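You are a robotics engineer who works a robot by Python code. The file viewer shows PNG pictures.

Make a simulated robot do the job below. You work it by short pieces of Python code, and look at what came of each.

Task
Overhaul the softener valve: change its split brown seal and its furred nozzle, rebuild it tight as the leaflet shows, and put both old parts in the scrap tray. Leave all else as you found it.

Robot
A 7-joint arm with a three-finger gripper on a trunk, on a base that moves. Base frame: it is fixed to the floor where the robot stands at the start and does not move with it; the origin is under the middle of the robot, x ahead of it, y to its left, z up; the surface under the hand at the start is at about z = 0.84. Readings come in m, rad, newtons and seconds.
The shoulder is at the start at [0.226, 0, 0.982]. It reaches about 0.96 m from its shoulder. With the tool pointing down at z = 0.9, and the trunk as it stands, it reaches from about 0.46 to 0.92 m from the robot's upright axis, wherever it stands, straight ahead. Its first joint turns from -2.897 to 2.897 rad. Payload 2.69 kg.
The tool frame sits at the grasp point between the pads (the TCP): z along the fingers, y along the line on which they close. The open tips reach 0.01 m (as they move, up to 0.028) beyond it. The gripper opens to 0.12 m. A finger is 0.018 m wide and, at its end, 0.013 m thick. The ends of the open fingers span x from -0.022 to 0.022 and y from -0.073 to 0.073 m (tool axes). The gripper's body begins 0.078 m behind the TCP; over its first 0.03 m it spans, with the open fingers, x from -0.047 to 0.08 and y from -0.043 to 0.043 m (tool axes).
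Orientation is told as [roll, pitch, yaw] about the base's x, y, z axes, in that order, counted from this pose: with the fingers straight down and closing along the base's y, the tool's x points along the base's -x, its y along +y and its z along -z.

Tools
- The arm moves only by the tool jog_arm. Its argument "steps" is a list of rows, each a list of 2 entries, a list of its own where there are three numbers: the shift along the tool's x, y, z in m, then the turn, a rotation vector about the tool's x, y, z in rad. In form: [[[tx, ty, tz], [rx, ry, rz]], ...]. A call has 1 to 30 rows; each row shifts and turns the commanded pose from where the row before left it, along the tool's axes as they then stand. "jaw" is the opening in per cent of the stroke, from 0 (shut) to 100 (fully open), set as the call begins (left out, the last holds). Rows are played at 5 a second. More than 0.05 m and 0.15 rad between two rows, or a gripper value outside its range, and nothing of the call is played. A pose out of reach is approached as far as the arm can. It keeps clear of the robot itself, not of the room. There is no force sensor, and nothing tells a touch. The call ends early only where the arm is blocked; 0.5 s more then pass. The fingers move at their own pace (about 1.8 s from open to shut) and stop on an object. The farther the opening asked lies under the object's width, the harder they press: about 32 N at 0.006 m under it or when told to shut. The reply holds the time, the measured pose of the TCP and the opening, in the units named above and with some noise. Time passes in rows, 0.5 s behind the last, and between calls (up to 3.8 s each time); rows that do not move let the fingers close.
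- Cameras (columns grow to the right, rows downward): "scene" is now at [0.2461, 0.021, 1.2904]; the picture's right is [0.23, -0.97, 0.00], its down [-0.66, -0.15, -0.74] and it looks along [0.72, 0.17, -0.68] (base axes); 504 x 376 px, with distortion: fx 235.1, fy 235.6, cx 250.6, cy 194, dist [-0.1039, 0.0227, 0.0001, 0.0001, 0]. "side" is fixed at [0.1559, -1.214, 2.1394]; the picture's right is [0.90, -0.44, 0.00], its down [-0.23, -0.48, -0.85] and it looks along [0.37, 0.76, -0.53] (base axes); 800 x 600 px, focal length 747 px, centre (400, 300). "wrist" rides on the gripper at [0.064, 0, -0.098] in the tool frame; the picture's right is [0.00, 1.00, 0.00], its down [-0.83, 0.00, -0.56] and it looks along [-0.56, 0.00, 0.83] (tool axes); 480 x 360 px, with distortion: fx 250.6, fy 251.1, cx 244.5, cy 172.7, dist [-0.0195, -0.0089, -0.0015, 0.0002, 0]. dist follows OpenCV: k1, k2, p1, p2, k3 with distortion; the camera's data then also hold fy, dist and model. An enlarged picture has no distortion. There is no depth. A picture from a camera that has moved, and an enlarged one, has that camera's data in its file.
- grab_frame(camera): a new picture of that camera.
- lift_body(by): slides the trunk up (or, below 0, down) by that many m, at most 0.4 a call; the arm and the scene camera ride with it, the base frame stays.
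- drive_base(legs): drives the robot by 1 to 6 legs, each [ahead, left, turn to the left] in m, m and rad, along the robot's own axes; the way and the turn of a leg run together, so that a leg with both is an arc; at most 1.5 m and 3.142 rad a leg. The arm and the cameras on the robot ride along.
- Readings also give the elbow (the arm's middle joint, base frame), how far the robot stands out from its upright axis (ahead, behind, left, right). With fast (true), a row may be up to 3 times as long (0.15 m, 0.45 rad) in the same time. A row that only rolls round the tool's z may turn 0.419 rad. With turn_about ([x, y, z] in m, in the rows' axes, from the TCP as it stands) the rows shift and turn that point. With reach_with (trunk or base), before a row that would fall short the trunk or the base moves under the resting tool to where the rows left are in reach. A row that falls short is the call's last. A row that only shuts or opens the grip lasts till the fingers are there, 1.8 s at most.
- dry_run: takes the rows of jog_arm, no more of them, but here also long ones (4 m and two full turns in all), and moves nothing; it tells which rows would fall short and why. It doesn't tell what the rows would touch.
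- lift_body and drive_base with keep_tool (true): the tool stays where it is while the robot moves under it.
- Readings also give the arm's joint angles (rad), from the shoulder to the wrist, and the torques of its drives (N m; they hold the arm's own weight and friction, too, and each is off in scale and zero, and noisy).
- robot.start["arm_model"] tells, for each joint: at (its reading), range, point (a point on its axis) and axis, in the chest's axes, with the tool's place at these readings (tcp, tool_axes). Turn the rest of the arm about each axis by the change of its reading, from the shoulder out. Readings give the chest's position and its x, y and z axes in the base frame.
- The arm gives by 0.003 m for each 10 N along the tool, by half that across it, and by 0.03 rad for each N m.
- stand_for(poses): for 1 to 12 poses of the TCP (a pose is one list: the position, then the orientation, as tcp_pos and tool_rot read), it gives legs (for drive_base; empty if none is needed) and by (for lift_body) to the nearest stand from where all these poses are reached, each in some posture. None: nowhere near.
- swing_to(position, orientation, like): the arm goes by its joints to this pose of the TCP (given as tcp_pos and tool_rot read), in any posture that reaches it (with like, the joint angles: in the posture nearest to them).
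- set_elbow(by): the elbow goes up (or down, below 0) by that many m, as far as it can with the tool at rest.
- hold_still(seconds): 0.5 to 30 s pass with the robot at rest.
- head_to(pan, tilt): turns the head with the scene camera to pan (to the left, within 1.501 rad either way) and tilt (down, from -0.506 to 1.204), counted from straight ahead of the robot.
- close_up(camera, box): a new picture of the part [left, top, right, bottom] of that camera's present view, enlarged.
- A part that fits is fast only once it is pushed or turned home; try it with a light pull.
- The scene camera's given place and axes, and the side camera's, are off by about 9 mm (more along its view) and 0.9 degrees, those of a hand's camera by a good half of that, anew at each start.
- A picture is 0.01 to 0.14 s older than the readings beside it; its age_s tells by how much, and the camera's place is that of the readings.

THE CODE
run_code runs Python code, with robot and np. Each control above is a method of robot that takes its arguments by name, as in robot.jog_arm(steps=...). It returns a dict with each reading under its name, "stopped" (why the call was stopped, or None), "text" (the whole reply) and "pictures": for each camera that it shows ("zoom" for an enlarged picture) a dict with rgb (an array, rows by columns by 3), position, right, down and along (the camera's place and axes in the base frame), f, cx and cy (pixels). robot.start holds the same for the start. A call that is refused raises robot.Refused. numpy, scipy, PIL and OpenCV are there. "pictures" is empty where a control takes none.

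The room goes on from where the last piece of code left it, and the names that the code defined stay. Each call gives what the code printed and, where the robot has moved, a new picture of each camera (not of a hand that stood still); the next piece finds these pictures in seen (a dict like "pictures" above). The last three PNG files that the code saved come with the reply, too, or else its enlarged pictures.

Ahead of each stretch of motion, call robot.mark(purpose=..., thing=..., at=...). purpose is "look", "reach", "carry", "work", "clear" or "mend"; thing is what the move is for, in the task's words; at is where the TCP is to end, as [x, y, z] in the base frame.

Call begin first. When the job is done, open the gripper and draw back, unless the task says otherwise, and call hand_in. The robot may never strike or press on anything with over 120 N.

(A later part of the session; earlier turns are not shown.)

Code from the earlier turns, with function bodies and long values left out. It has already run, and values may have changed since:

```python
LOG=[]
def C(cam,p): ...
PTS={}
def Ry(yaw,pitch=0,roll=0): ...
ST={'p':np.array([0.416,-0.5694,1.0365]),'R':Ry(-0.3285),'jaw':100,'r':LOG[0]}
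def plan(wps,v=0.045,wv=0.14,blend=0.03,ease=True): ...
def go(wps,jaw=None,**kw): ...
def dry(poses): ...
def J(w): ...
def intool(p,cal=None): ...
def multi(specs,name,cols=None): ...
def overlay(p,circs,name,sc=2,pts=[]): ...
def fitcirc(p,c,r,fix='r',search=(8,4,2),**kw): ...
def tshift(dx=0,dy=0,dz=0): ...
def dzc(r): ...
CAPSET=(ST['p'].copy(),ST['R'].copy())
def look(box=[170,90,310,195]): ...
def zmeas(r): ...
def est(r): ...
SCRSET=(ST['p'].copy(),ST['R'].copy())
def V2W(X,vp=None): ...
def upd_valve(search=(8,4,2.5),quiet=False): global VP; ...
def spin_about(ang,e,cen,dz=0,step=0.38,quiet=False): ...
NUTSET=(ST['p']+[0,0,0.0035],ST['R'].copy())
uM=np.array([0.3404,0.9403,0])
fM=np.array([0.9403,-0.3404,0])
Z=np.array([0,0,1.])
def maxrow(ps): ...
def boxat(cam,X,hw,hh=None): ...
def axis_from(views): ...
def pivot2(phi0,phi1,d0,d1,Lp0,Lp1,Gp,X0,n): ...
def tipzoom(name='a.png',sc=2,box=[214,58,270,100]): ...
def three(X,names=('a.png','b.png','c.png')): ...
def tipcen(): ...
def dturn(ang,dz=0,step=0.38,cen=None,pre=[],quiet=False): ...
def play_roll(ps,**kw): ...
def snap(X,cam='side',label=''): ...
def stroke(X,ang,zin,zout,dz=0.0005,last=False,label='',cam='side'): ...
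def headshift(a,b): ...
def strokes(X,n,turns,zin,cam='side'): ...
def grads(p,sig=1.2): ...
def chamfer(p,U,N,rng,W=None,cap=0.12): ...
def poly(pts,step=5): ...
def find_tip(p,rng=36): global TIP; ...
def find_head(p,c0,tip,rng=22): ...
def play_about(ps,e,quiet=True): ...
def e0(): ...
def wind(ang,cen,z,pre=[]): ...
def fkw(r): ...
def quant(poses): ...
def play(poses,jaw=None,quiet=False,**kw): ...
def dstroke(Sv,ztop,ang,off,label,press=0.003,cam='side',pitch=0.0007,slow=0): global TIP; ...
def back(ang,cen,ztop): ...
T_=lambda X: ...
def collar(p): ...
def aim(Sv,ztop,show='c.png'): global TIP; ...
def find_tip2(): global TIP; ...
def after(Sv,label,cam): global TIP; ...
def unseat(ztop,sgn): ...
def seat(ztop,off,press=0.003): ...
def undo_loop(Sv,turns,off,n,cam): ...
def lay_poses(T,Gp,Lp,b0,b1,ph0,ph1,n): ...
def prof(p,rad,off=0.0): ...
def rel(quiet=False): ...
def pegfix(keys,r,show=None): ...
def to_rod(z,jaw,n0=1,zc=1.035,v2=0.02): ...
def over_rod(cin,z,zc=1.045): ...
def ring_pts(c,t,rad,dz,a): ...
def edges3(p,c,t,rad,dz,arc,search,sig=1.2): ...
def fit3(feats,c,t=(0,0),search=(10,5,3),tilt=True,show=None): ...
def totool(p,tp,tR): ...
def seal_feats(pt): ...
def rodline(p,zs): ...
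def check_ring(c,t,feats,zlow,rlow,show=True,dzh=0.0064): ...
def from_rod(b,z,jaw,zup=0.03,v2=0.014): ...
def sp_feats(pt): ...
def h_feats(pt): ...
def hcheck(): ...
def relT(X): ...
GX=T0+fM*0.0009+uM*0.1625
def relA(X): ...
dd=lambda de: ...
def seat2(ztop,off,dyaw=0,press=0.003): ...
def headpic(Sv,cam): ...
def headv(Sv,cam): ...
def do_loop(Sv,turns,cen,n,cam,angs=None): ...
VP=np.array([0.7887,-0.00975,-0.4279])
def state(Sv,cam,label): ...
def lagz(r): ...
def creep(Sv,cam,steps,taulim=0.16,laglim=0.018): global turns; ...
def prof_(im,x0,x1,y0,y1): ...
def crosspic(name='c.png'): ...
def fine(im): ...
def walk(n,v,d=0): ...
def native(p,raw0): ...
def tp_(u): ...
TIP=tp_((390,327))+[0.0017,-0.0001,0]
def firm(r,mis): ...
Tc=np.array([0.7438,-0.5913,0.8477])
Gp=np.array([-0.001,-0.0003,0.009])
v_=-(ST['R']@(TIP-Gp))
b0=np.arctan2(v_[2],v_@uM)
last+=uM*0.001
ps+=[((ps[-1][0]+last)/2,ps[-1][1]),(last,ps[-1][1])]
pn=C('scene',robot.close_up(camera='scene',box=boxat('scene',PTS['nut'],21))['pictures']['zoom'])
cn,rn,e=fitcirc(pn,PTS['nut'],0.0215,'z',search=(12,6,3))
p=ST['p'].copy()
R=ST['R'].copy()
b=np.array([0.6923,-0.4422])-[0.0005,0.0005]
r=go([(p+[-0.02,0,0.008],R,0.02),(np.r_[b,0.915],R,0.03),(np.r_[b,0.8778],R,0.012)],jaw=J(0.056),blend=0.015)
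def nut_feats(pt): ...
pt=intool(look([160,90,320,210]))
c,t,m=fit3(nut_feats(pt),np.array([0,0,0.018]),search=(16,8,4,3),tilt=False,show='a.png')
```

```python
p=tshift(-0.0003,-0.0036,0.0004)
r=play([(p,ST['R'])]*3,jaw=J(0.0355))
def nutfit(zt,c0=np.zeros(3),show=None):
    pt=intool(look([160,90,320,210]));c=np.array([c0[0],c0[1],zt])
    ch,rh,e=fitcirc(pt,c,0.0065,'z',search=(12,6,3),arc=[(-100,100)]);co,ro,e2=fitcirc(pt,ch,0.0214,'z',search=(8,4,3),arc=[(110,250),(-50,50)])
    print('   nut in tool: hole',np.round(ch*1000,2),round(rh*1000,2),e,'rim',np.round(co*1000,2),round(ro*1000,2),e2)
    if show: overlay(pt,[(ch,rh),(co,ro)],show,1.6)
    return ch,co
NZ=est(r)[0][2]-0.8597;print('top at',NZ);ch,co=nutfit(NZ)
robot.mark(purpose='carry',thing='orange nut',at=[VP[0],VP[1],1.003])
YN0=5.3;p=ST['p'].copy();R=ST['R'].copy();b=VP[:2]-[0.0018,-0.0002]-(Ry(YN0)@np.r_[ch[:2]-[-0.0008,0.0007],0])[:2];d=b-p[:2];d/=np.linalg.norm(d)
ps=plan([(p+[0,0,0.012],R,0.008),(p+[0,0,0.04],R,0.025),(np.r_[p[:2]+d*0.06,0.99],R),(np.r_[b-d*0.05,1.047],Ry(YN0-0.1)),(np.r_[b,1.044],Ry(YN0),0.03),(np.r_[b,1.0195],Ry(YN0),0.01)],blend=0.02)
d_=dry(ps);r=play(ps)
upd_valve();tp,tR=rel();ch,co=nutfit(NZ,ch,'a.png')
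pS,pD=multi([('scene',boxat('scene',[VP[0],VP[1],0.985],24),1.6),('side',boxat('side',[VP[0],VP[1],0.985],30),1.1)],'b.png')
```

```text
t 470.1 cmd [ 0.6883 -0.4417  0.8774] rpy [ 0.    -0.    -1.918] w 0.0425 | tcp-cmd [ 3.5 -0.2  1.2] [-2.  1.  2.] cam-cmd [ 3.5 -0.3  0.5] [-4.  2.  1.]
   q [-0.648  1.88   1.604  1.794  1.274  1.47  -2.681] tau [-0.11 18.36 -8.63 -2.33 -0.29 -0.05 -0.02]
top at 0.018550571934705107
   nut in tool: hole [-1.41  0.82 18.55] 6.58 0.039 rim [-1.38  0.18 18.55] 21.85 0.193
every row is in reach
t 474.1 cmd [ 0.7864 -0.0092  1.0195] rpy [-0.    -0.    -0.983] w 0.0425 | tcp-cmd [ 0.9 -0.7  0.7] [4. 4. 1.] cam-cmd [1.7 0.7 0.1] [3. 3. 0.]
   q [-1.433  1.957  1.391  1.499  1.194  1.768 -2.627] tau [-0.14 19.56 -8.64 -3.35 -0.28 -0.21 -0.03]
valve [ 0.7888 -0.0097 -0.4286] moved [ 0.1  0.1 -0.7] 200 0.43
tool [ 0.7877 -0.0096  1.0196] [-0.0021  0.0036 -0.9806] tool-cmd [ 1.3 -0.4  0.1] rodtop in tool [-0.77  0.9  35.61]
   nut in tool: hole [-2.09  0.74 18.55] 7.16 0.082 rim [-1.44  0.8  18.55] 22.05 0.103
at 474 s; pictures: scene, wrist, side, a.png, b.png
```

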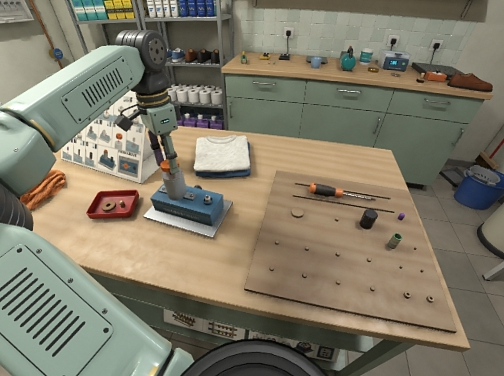

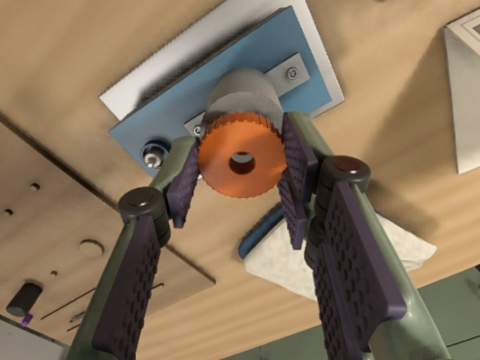

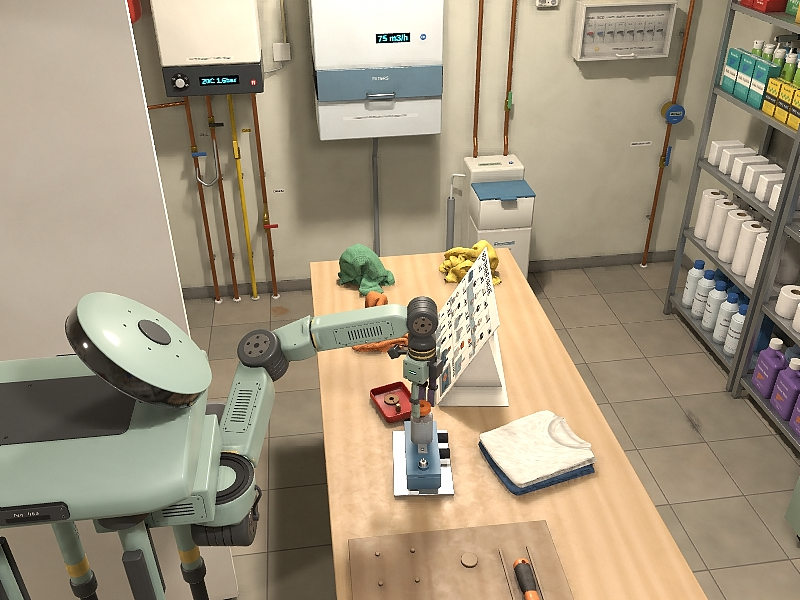

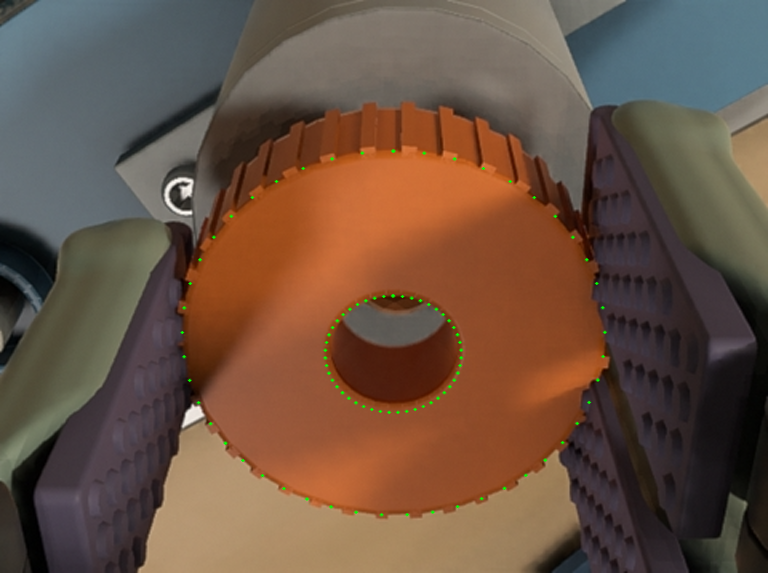

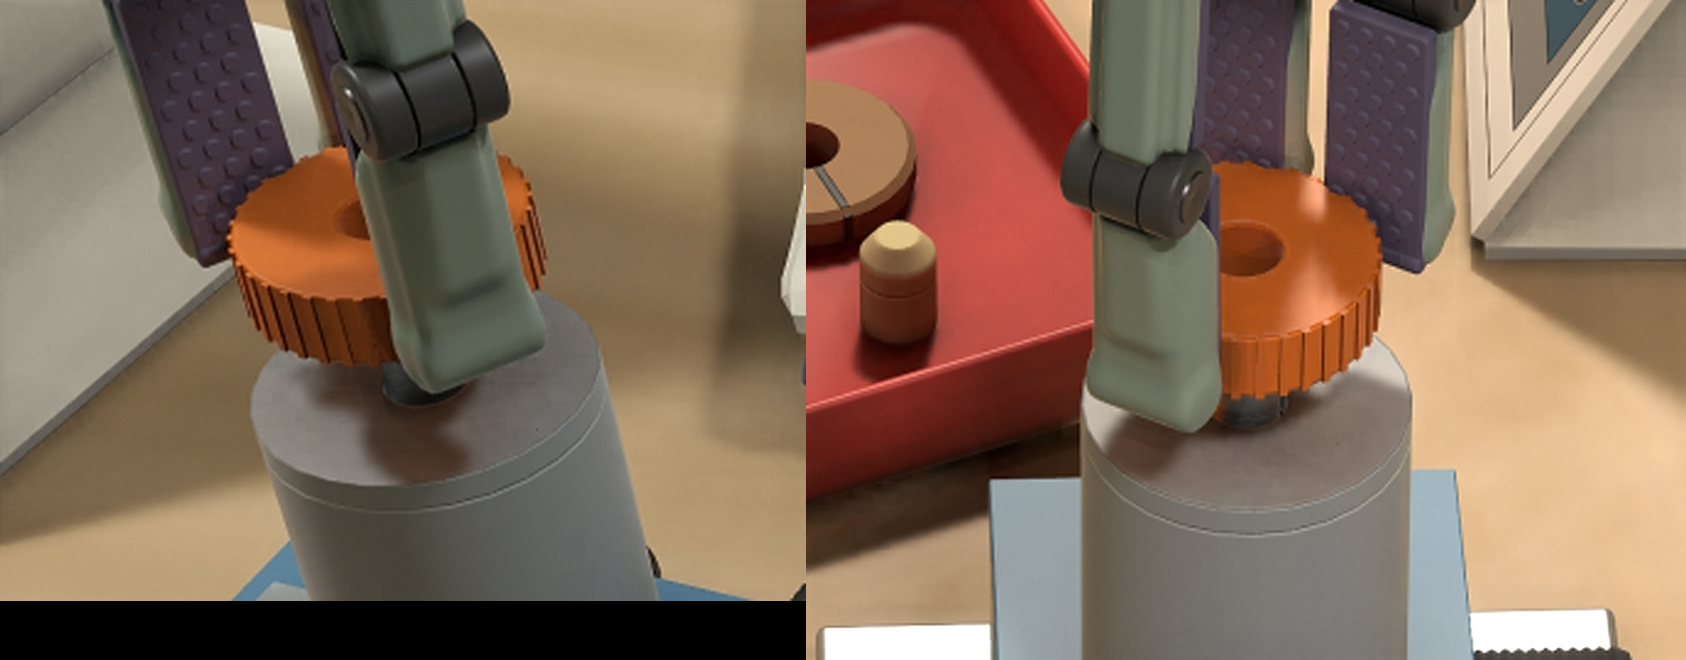

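```python
import inspect
print(PTS, NZ, VP, SCRSET, CAPSET)
multi([('scene',boxat('scene',[0.7888,-0.0097,0.98],30),1.0),('side',boxat('side',[0.7888,-0.0097,0.98],40),0.7),('wrist',[120,40,360,220],1.05)],'b.png');
```

```text
{'big': array([ 0.73  , -0.3388,  0.8544]), 'blkFR': array([ 0.7667, -0.1312,  0.8984]), 'blkNL': array([0.7836, 0.0687, 0.8985]), 'blkNR': array([ 0.6969, -0.0939,  0.8984]), 'cap': array([ 0.7431, -0.0909,  0.9445]), 'h1': array([ 0.4475, -0.5674,  0.8556]), 'h2': array([ 0.4643, -0.5201,  0.8556]), 'matFL': array([ 0.9382, -0.3181,  0.8466]), 'med': array([ 0.6672, -0.5182,  0.8534]), 'noz': array([ 0.6771, -0.632 ,  0.8673]), 'p1': array([ 0.4897, -0.4495,  0.8528]), 'p2': array([ 0.5146, -0.3787,  0.8529]), 'p3': array([ 0.5398, -0.3084,  0.8529]), 'pltFR': array([ 0.7859, -0.1574,  0.8487]), 'pltNL': array([0.7666, 0.0992, 0.8492]), 'q1': array([ 0.5601, -0.4747,  0.853 ]), 'q2': array([ 0.5847, -0.4038,  0.853 ]), 'q3': array([ 0.6102, -0.3335,  0.8529]), 'q4': array([ 0.6356, -0.2628,  0.853 ]), 'rod': array([ 0.7883, -0.0069,  0.9842]), 's1': array([ 0.5135, -0.5912,  0.854 ]), 's2': array([ 0.5305, -0.544 ,  0.8533]), 's3': array([ 0.5745, -0.6127,  0.8536]), 'scr': array([ 0.5948, -0.5562,  0.8537]), 'sm': array([ 0.6934, -0.4423,  0.8538]), 'tip': array([ 0.746 , -0.5908,  0.8543]), 'scA': array([ 0.7669, -0.0466,  0.9086]), 'tabAFR': array([ 0.7718, -0.0605,  0.9044]), 'tabANR': array([ 0.7527, -0.0505,  0.9047]), 'p4': array([ 0.5653, -0.2376,  0.853 ]), 'seal': array([ 0.515 , -0.4233,  0.8556]), 'nozT': array([ 0.7434, -0.0907,  0.9346]), 'scrT': array([ 0.7435, -0.0907,  0.9363]), 'pin': array([ 0.7434, -0.0908,  0.9226]), 'scB': array([0.8089, 0.033 , 0.909 ]), 'tabBNL': array([0.803 , 0.0458, 0.9056]), 'nut': array([ 0.6923, -0.4421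,  0.8606])} 0.018550571934705107 [ 0.7888 -0.0097 -0.4286] (array([ 0.5933, -0.5545,  0.8925]), array([[ 0.9243, -0.3817,  0.    ],
       [-0.3817, -0.9243, -0.    ],
       [ 0.    ,  0.    , -1.    ]])) (array([ 0.6663, -0.5178,  0.8942]), array([[ 0.9422, -0.335 ,  0.    ],
       [-0.335 , -0.9422, -0.    ],
       [ 0.    ,  0.    , -1.    ]]))
at 474 s; pictures: b.png
```

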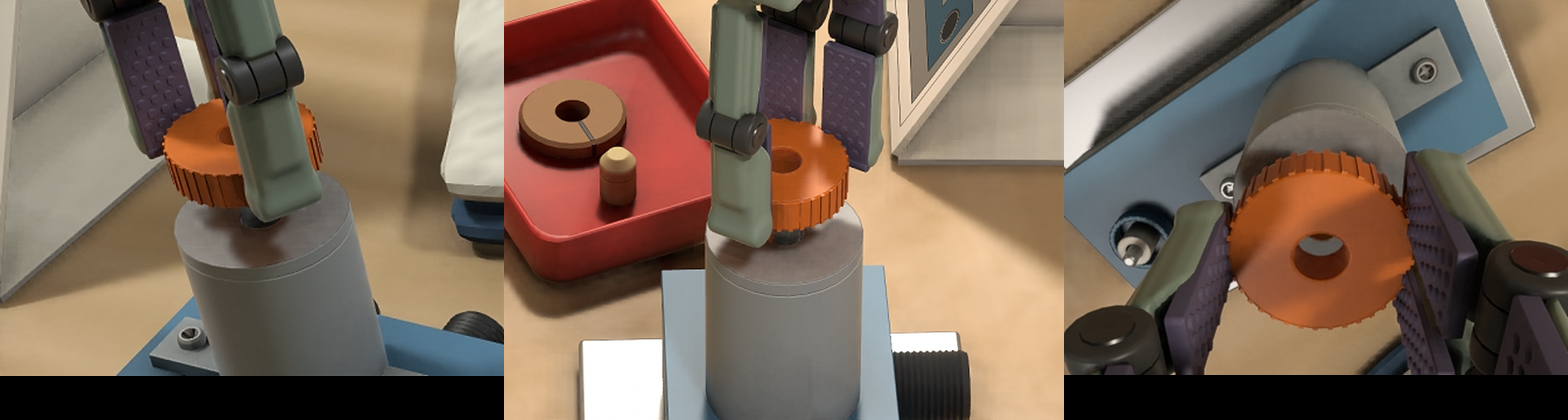

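```python
robot.mark(purpose='carry',thing='orange nut',at=[0.7875,-0.0092,1.005])
p=tshift(0,0.0004,0)
r=go([(np.r_[p[:2],1.0135],ST['R'],0.003),(np.r_[p[:2],1.007],ST['R'],0.003)],ease=False)
print(dzc(r));rel();ch,co=nutfit(NZ,ch,'a.png')
multi([('scene',boxat('scene',[0.7888,-0.0097,0.975],24),1.0),('side',boxat('side',[0.7888,-0.0097,0.975],30),0.7),('wrist',[170,90,310,195],1.05)],'b.png');
```

```text
t 475.3 cmd [ 0.7868 -0.009   1.007 ] rpy [-0.    -0.    -0.983] w 0.0425 | tcp-cmd [ 1.   0.6 -0.3] [3. 3. 1.] cam-cmd [1.2 0.1 0. ] [2. 3. 2.]
   q [-1.438  1.943  1.403  1.517  1.206  1.749 -2.63 ] tau [-0.65 19.12 -8.68 -2.96 -0.16 -0.17 -0.09]
-0.0001620667181685409
tool [ 0.7884 -0.0091  1.008 ] [-0.0015  0.0031 -0.9794] tool-cmd [ 1.7 -0.2  0.9] rodtop in tool [-0.7  -0.01 23.96]
   nut in tool: hole [-1.67  0.98 18.55] 6.79 0.044 rim [-1.44  0.8  18.55] 22.04 0.089
at 475 s; pictures: scene, wrist, side, a.png, b.png
```

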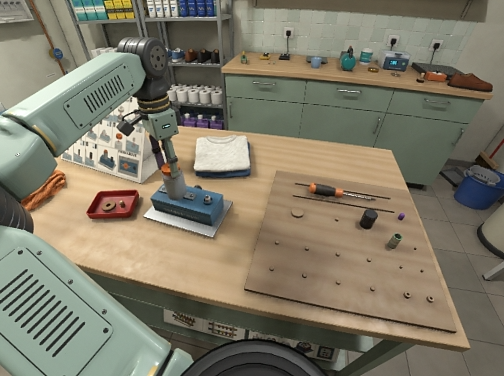

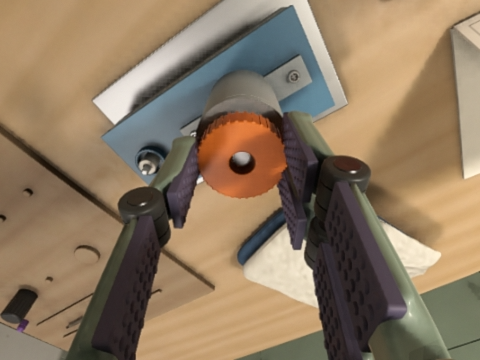

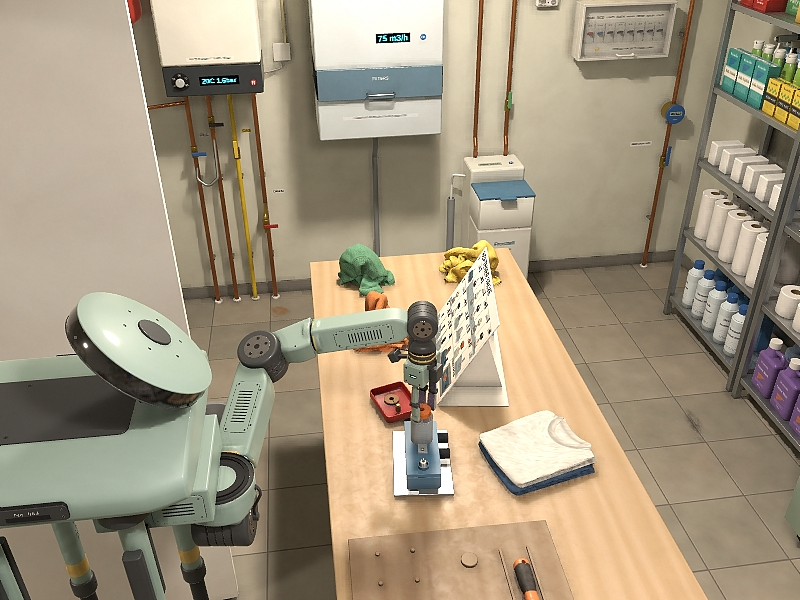

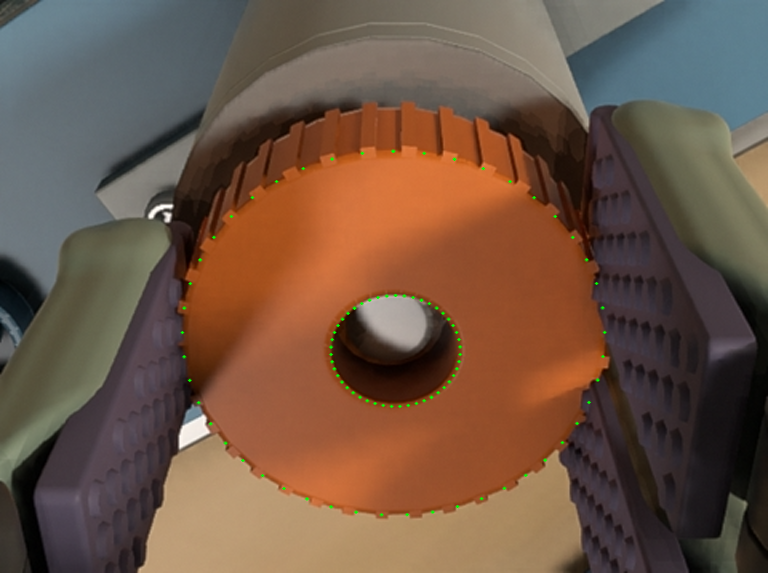

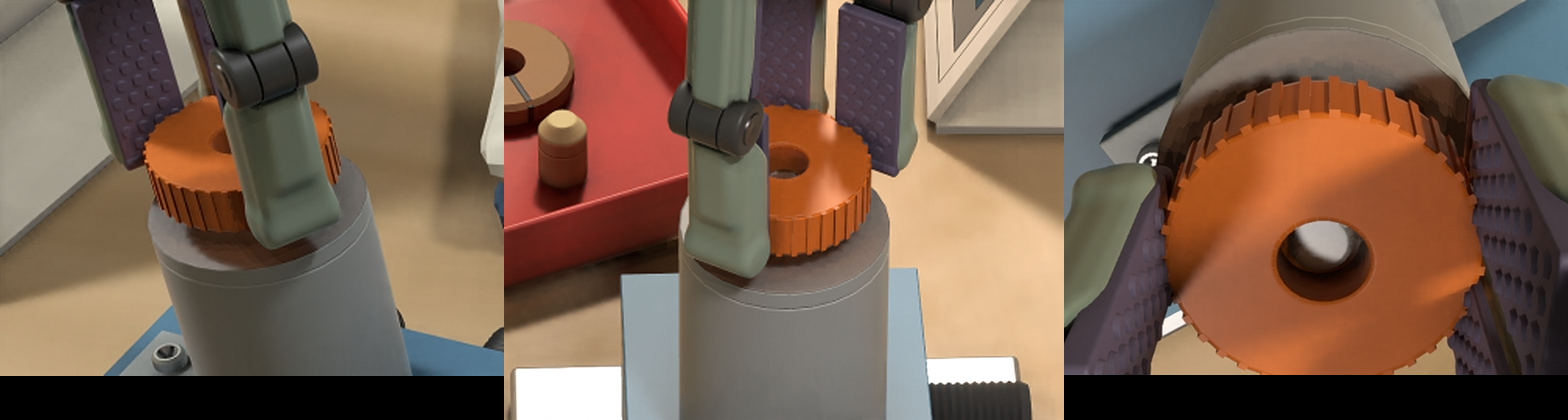

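```python
p=ST['p'].copy()
r=go([(np.r_[p[:2],1.0025],ST['R'],0.0015)],ease=False)
print(dzc(r));rel();ch,co=nutfit(NZ,ch,'a.png')
multi([('scene',boxat('scene',[0.7888,-0.0097,0.975],24),1.0),('side',boxat('side',[0.7888,-0.0097,0.975],30),0.7),('wrist',[170,90,310,195],1.05)],'b.png');
```

```text
t 476.3 cmd [ 0.7868 -0.009   1.0025] rpy [-0.    -0.    -0.983] w 0.0425 | tcp-cmd [ 1.4 -0.8  0.9] [4. 4. 1.] cam-cmd [2.  1.4 0.8] [3. 3. 1.]
   q [-1.44   1.937  1.408  1.524  1.21   1.744 -2.634] tau [-0.81 19.24 -8.21 -2.88 -0.17 -0.19 -0.05]
0.0008257667275628489
tool [ 0.7884 -0.0091  1.0039] [-0.0023  0.0032 -0.9798] tool-cmd [ 1.7 -0.1  1.3] rodtop in tool [-0.72 -0.   19.87]
   nut in tool: hole [-1.58  1.48 18.55] 6.06 0.11 rim [-1.41  0.81 18.55] 22.06 0.097
at 476 s; pictures: scene, wrist, side, a.png, b.png
```

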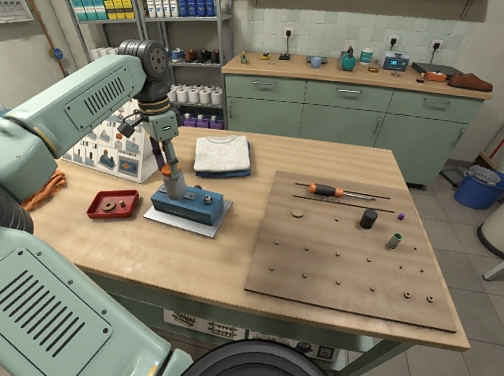

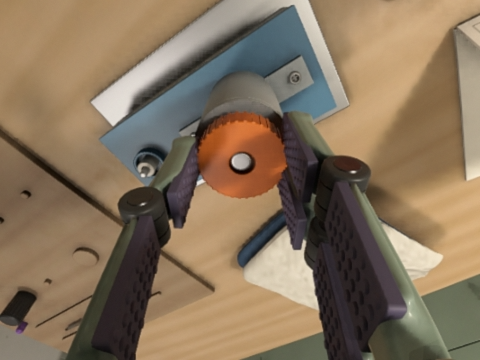

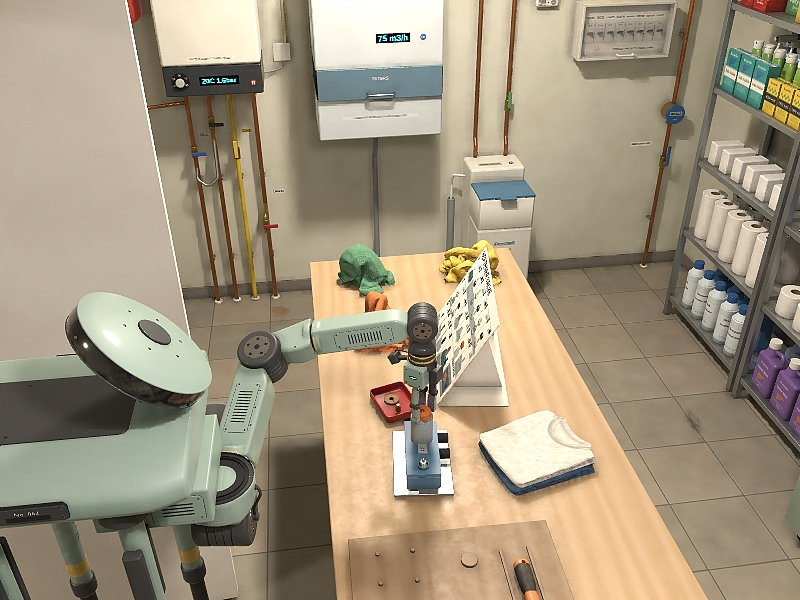

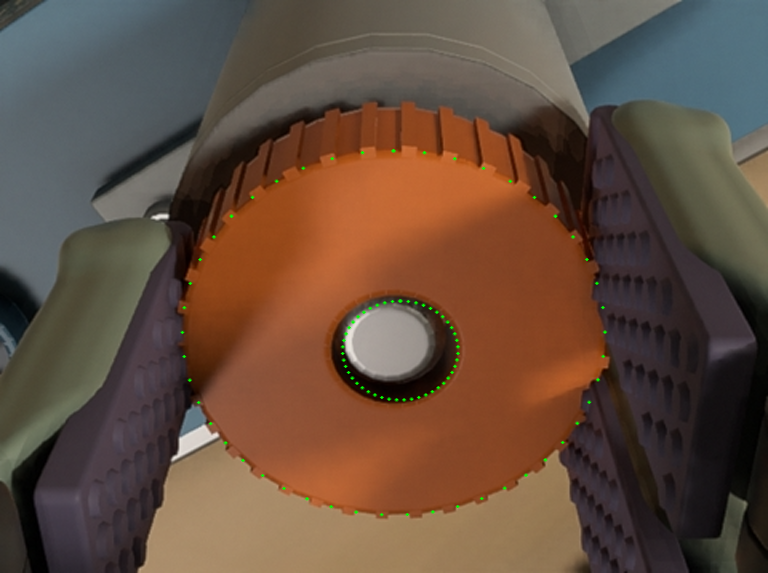

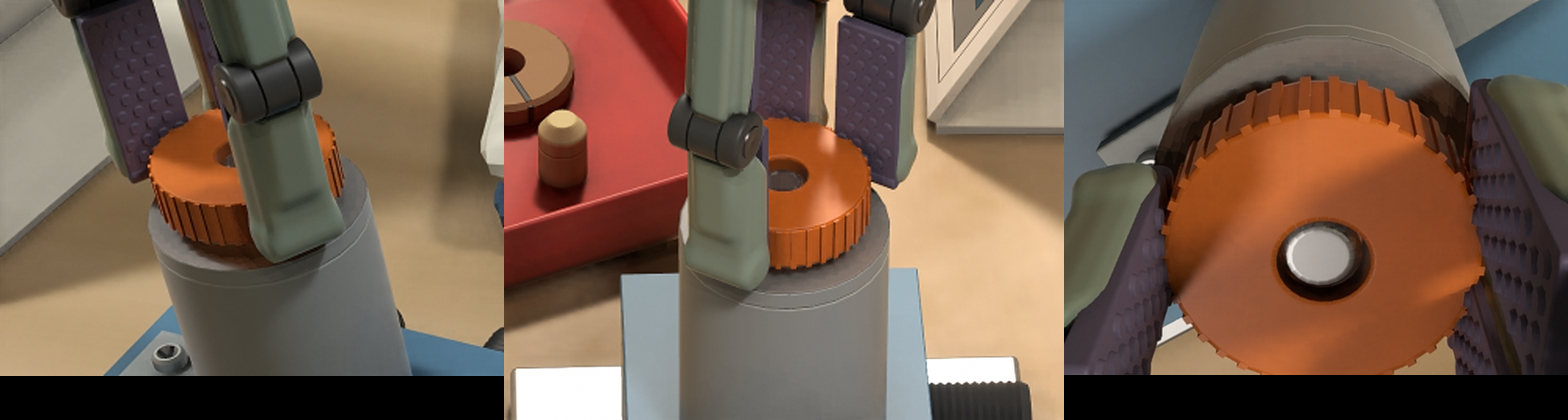

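```python
robot.mark(purpose='work',thing='orange nut',at=[0.7875,-0.0092,1.001])
e=co.copy();cen=(ST['p']+ST['R']@np.r_[e[:2],0])[:2];print(cen)
r=spin_about(-1.5,e,cen,dz=-0.001,step=0.3)
print(dzc(r),lagz(r));rel();ch,co=nutfit(NZ,co,'a.png');upd_valve()
multi([('scene',boxat('scene',[0.7888,-0.0097,0.975],24),1.0),('side',boxat('side',[0.7888,-0.0097,0.975],30),0.7),('wrist',[170,90,310,195],1.05)],'b.png');
```

```text
[ 0.7882 -0.0097]
t 477.7 cmd [ 0.7889 -0.0081  1.0015] rpy [ 0.    -0.    -2.483] w 0.0415 | tcp-cmd [2.  1.6 0.6] [-1. -2. 19.] cam-cmd [1.9 2.  0.6] [-1. -0. 16.]
   q [-1.424  1.859  1.335  1.518  1.288  1.81  -1.166] tau [ 0.33 19.41 -8.88 -1.45 -0.94 -0.08 -0.01]
0.0005572304867578204 0.017816073682891252
tool [ 0.7906 -0.0075  1.0019] [ 0.0011 -0.0005 -2.4659] tool-cmd [1.8 0.6 0.4] rodtop in tool [-2.82  0.5  17.92]
   nut in tool: hole [-3.56  0.63 18.55] 6.61 0.028 rim [-3.58  0.63 18.55] 22.14 0.108
valve [ 0.7889 -0.0096 -0.4302] moved [ 0.1  0.  -1.5] 203 0.4
at 478 s; pictures: scene, wrist, side, a.png, b.png
```

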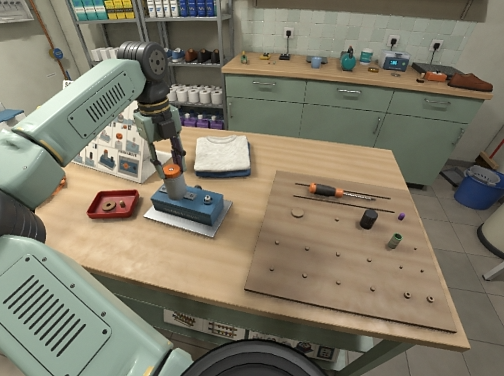

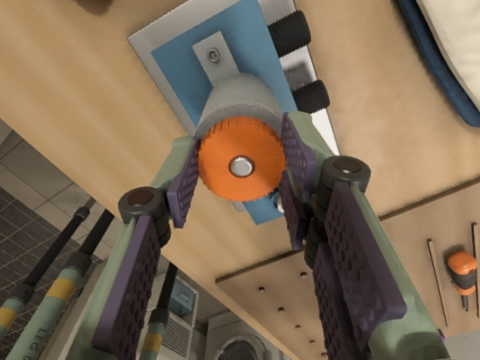

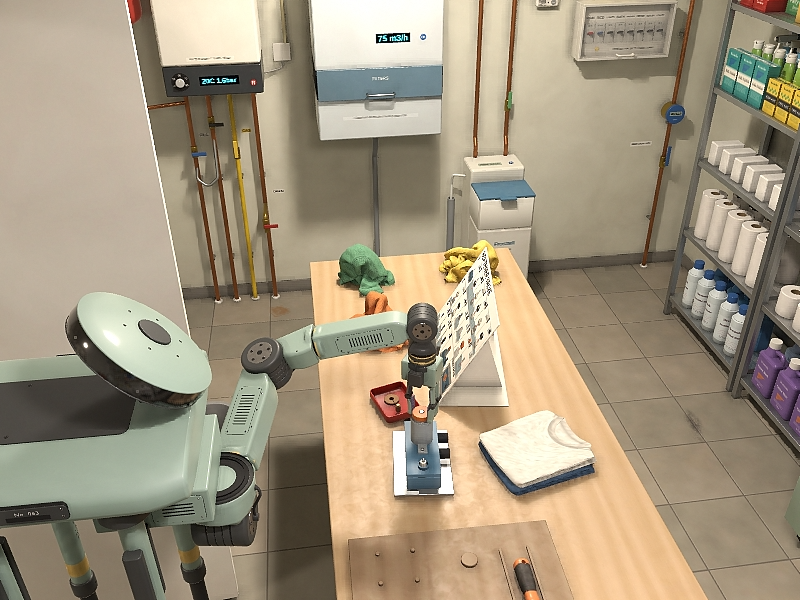

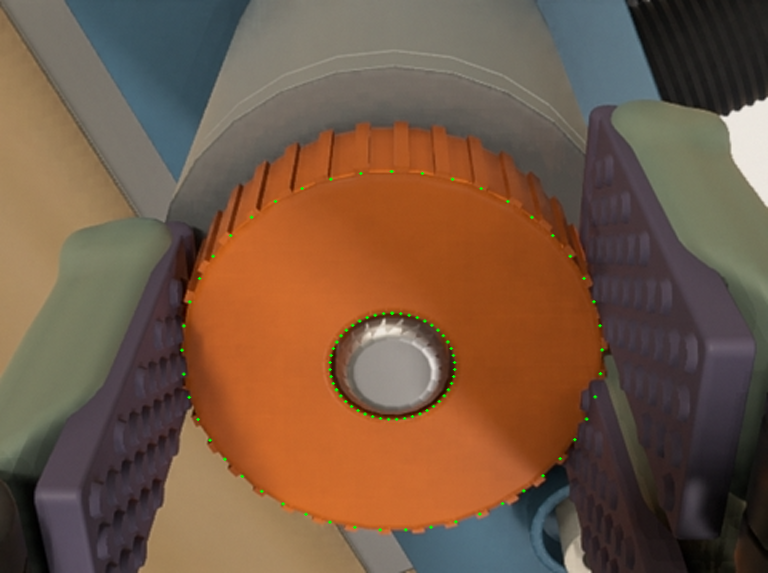

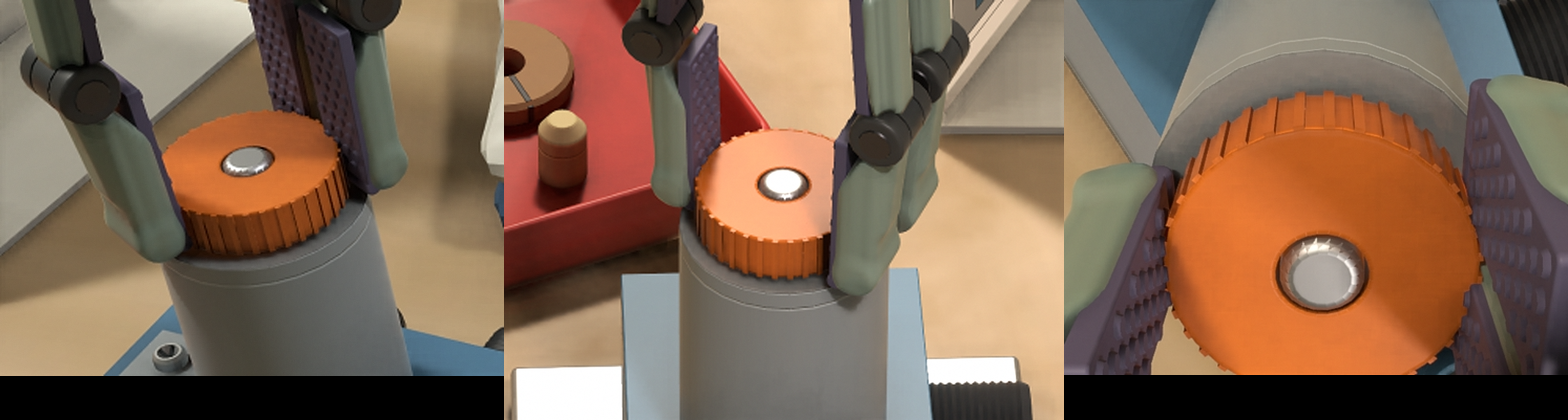

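```python
X=V2W([0,0,0.975])
ps=multi([('scene',boxat('scene',X,14),1.6),('side',boxat('side',X,20),1.0)],'b.png')
for r_ in LOG[-4:]: print(r_['time_s'],r_['joint torques'],round(zmeas(r_)-r_['cmd'][0][2],4))
```

```text
474.1 [-0.14, 19.56, -8.64, -3.35, -0.28, -0.21, -0.03] 0.0004
475.3 [-0.65, 19.12, -8.68, -2.96, -0.16, -0.17, -0.09] -0.0002
476.3 [-0.81, 19.24, -8.21, -2.88, -0.17, -0.19, -0.05] 0.0008
477.7 [0.33, 19.41, -8.88, -1.45, -0.94, -0.08, -0.01] 0.0006
at 478 s; pictures: b.png
```

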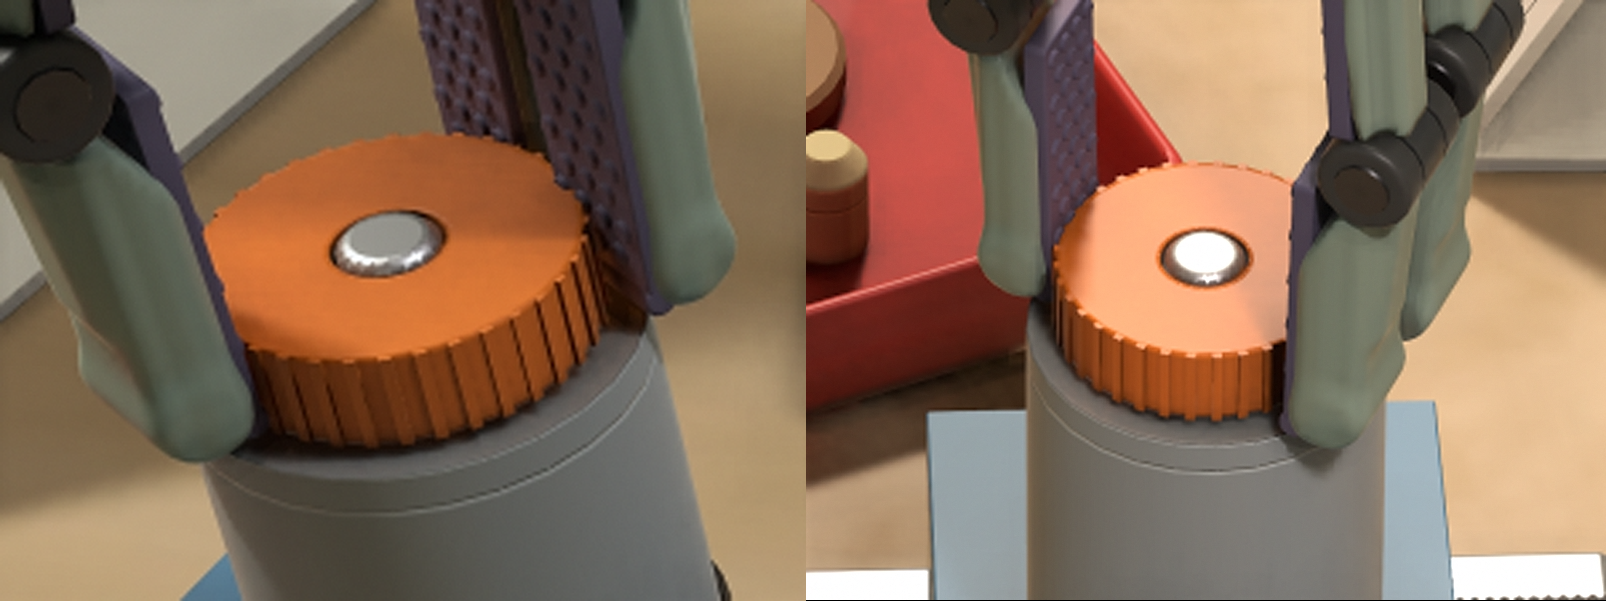

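```python
cen=(ST['p']+ST['R']@np.array([-0.0028,0.0003,0]))[:2];e=np.array([-0.002,0.0003]);print(cen)
r=spin_about(-1.5,e,cen,dz=-0.0002,step=0.3)
print(dzc(r),lagz(r));rel();ch,co=nutfit(NZ,co,'a.png');upd_valve()
ps=multi([('scene',boxat('scene',X,21),1.4),('side',boxat('side',X,30),0.9)],'b.png')
```

```text
[ 0.7868 -0.0101]
t 479.5 cmd [ 0.7884 -0.0114  1.0013] rpy [0.  0.  2.3] w 0.0433 | tcp-cmd [ 2.4  0.8 -0. ] [2. 1. 5.] cam-cmd [1.8 1.5 0.5] [ 3. -0.  4.]
   q [-1.417  1.852  1.328  1.522  1.295  1.819  0.335] tau [ 1.26 19.26 -9.46 -1.   -1.03 -0.37  0.03]
0.00022098824275329498 0.004336638510913226
tool [ 0.7898 -0.0115  1.0009] [-0.002  -0.0014  2.3073] tool-cmd [ 1.5 -0.1 -0.4] rodtop in tool [-1.98 -0.48 16.94]
   nut in tool: hole [-2.8  -0.07 18.55] 6.62 0.037 rim [-2.48 -0.07 18.55] 22.31 0.124
valve [ 0.7888 -0.0098 -0.4337] moved [-0.1 -0.1 -3.5] 199 0.39
at 480 s; pictures: scene, wrist, side, a.png, b.png
```

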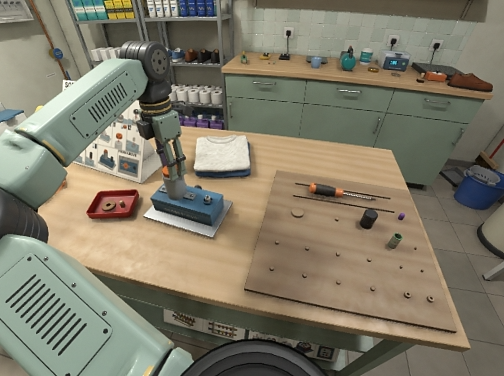

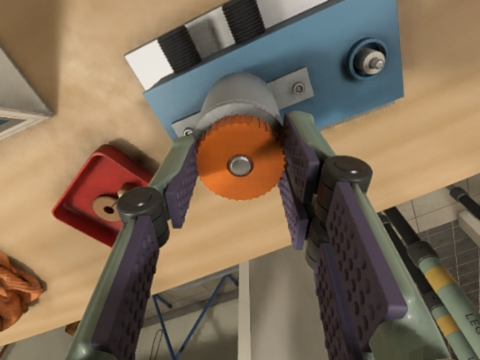

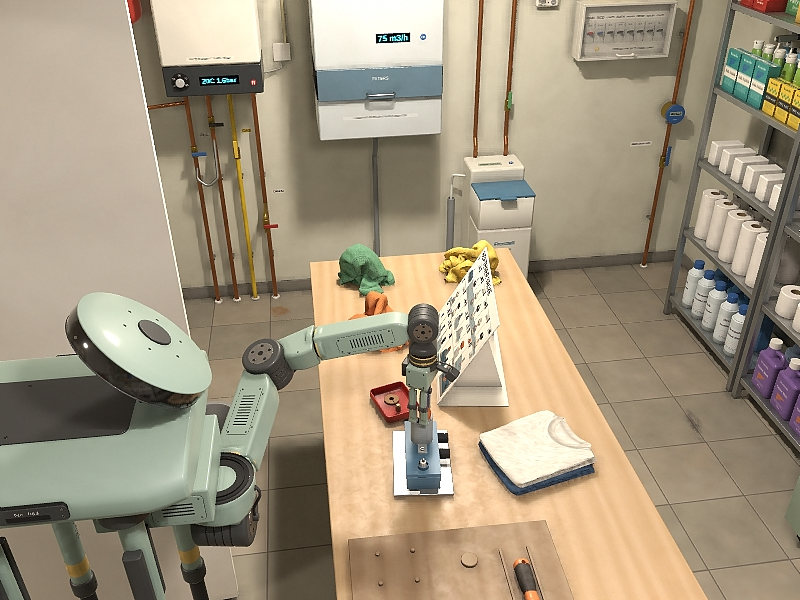

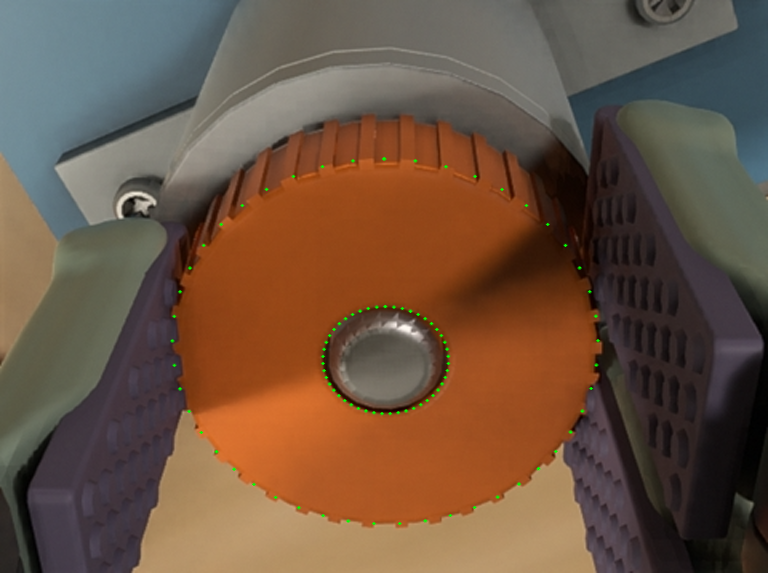

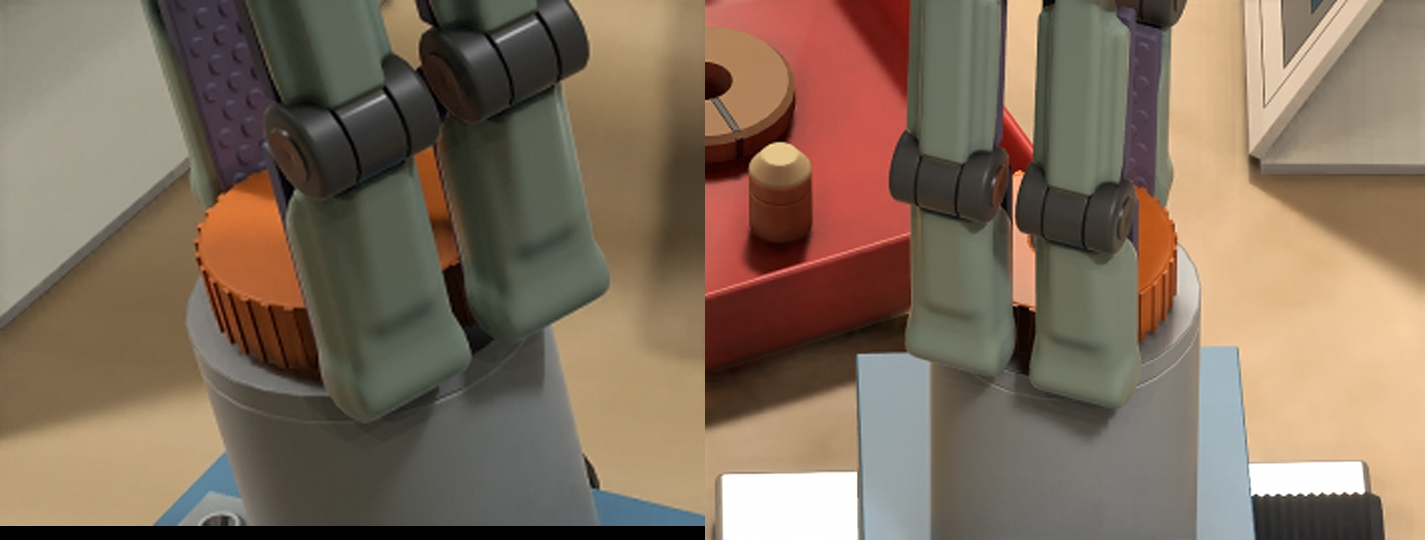

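```python
cen=(ST['p']+ST['R']@np.array([-0.0020,-0.0006,0]))[:2];e=np.array([-0.0018,0.0005]);print(cen)
r=spin_about(-1.2,e,cen,dz=0,step=0.3)
print(dzc(r),lagz(r));rel();ch,co=nutfit(NZ,co,'a.png');upd_valve()
ps=multi([('scene',boxat('scene',X,21),1.4),('side',boxat('side',X,30),0.9)],'b.png')
```

```text
[ 0.7875 -0.0095]
t 480.8 cmd [ 0.7871 -0.0112  1.0013] rpy [-0.   0.   1.1] w 0.0429 | tcp-cmd [ 1.7  1.9 -0.1] [ 0. -2.  8.] cam-cmd [2.5 0.9 0.7] [ 2. -2.  7.]
   q [-1.424  1.857  1.333  1.532  1.288  1.808  1.531] tau [-0.53 19.01 -8.67 -1.97 -0.7   0.51  0.02]
0.00028275322156101623 0.007268307701228738
tool [ 0.7894 -0.0102  1.0014] [-0.0009 -0.0024  1.1071] tool-cmd [2.3 0.9 0.1] rodtop in tool [-0.07  0.8  17.41]
   nut in tool: hole [-2.2   0.51 18.55] 6.62 0.04 rim [-2.2   0.48 18.55] 21.37 0.045
valve [ 0.7888 -0.0097 -0.4339] moved [ 0.1  0.1 -0.2] 198 0.39
at 481 s; pictures: scene, wrist, side, a.png, b.png
```

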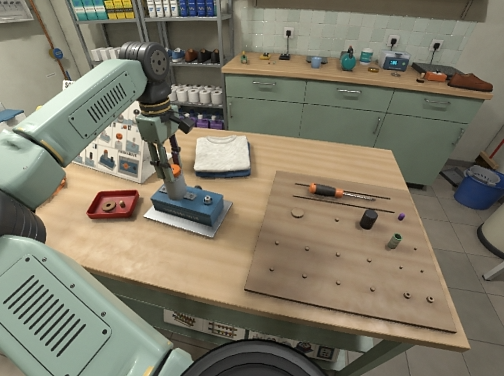

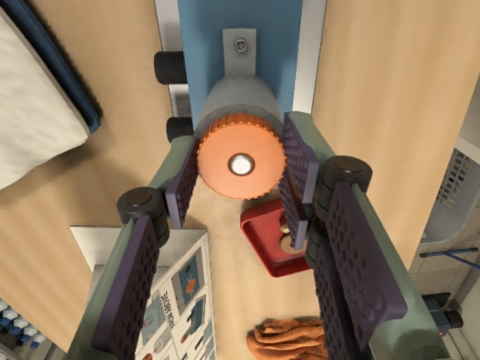

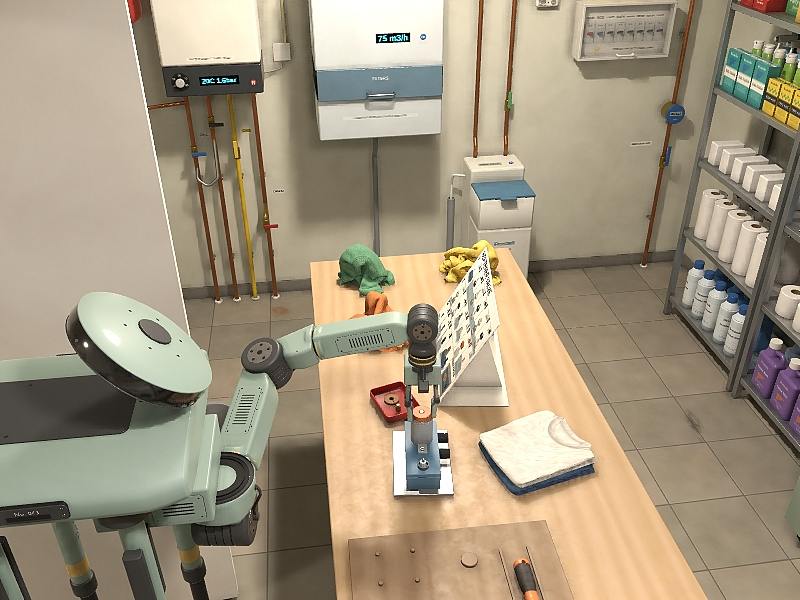

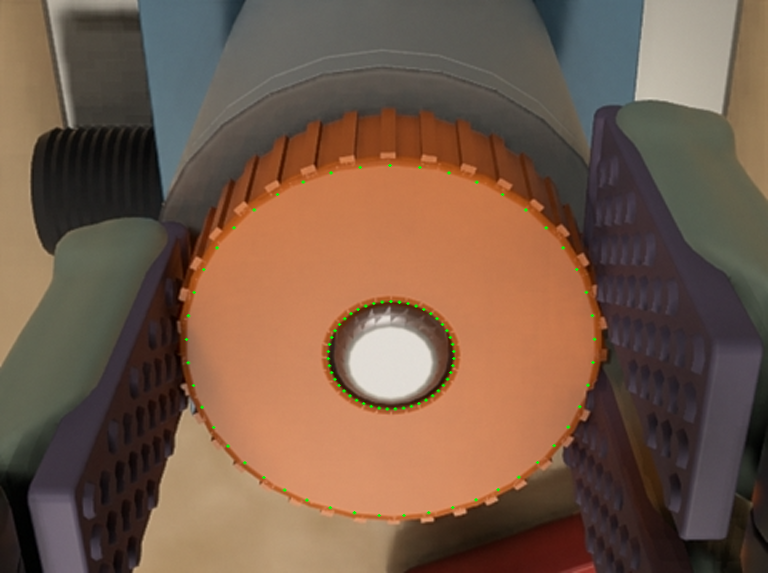

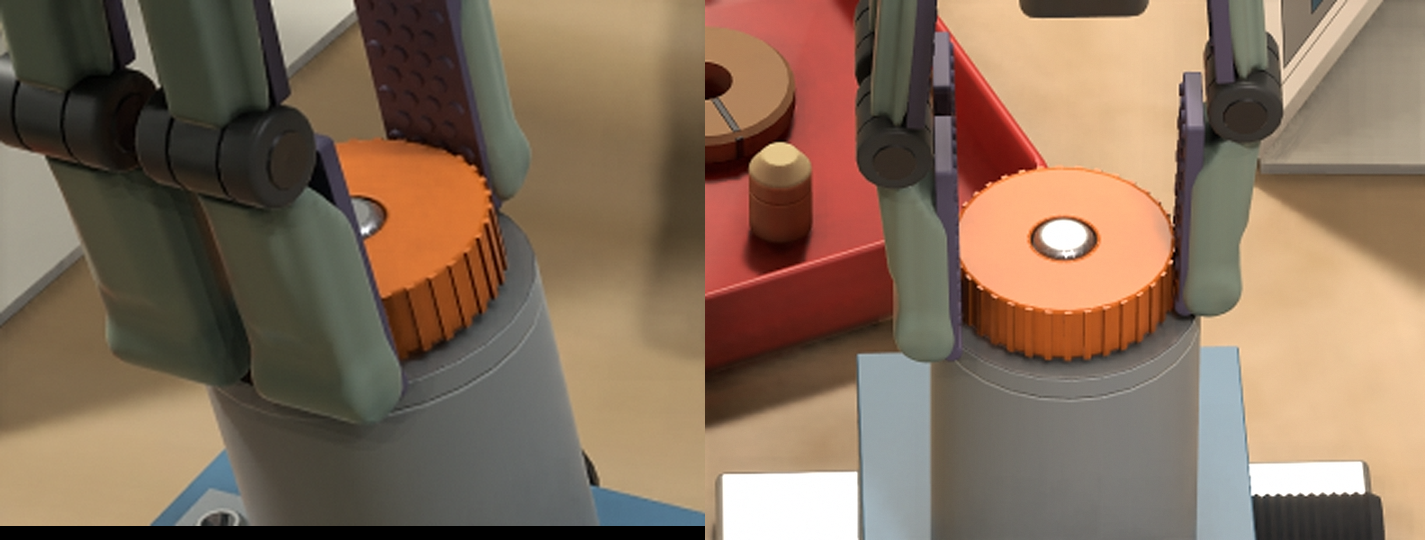

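```python
cen=(ST['p']+ST['R']@np.array([-0.0015,0.0003,0]))[:2];e=np.array([-0.0015,0.0005]);print(cen)
r=spin_about(-1.2,e,cen,dz=0,step=0.3)
print(dzc(r),lagz(r));rel();ch,co=nutfit(NZ,co,'a.png');upd_valve()
ps=multi([('scene',boxat('scene',X,21),1.4),('side',boxat('side',X,30),0.9)],'b.png')
```

```text
[ 0.7875 -0.0097]
t 482.2 cmd [ 0.786  -0.01    1.0013] rpy [-0.  -0.  -0.1] w 0.042 | tcp-cmd [1.3 0.7 0.3] [-3.  0. -1.] cam-cmd [ 0.9 -0.2  1.2] [-3. -1. -5.]
   q [-1.419  1.82   1.293  1.532  1.319  1.848  2.731] tau [ 0.49 19.79 -9.04 -1.73 -0.29 -0.25 -0.05]
0.0007100726372739619 -0.0027871911726200333
tool [ 0.7863 -0.0104  1.0012] [-0.0031 -0.0011 -0.1046] tool-cmd [ 0.3 -0.4 -0.1] rodtop in tool [-2.41  1.05 17.21]
   nut in tool: hole [-2.84  0.62 18.55] 6.61 0.037 rim [-2.56  0.64 18.55] 22.27 0.13
valve [ 0.7891 -0.0096 -0.4399] moved [ 0.3  0.1 -6. ] 197 0.49
at 482 s; pictures: scene, wrist, side, a.png, b.png
```

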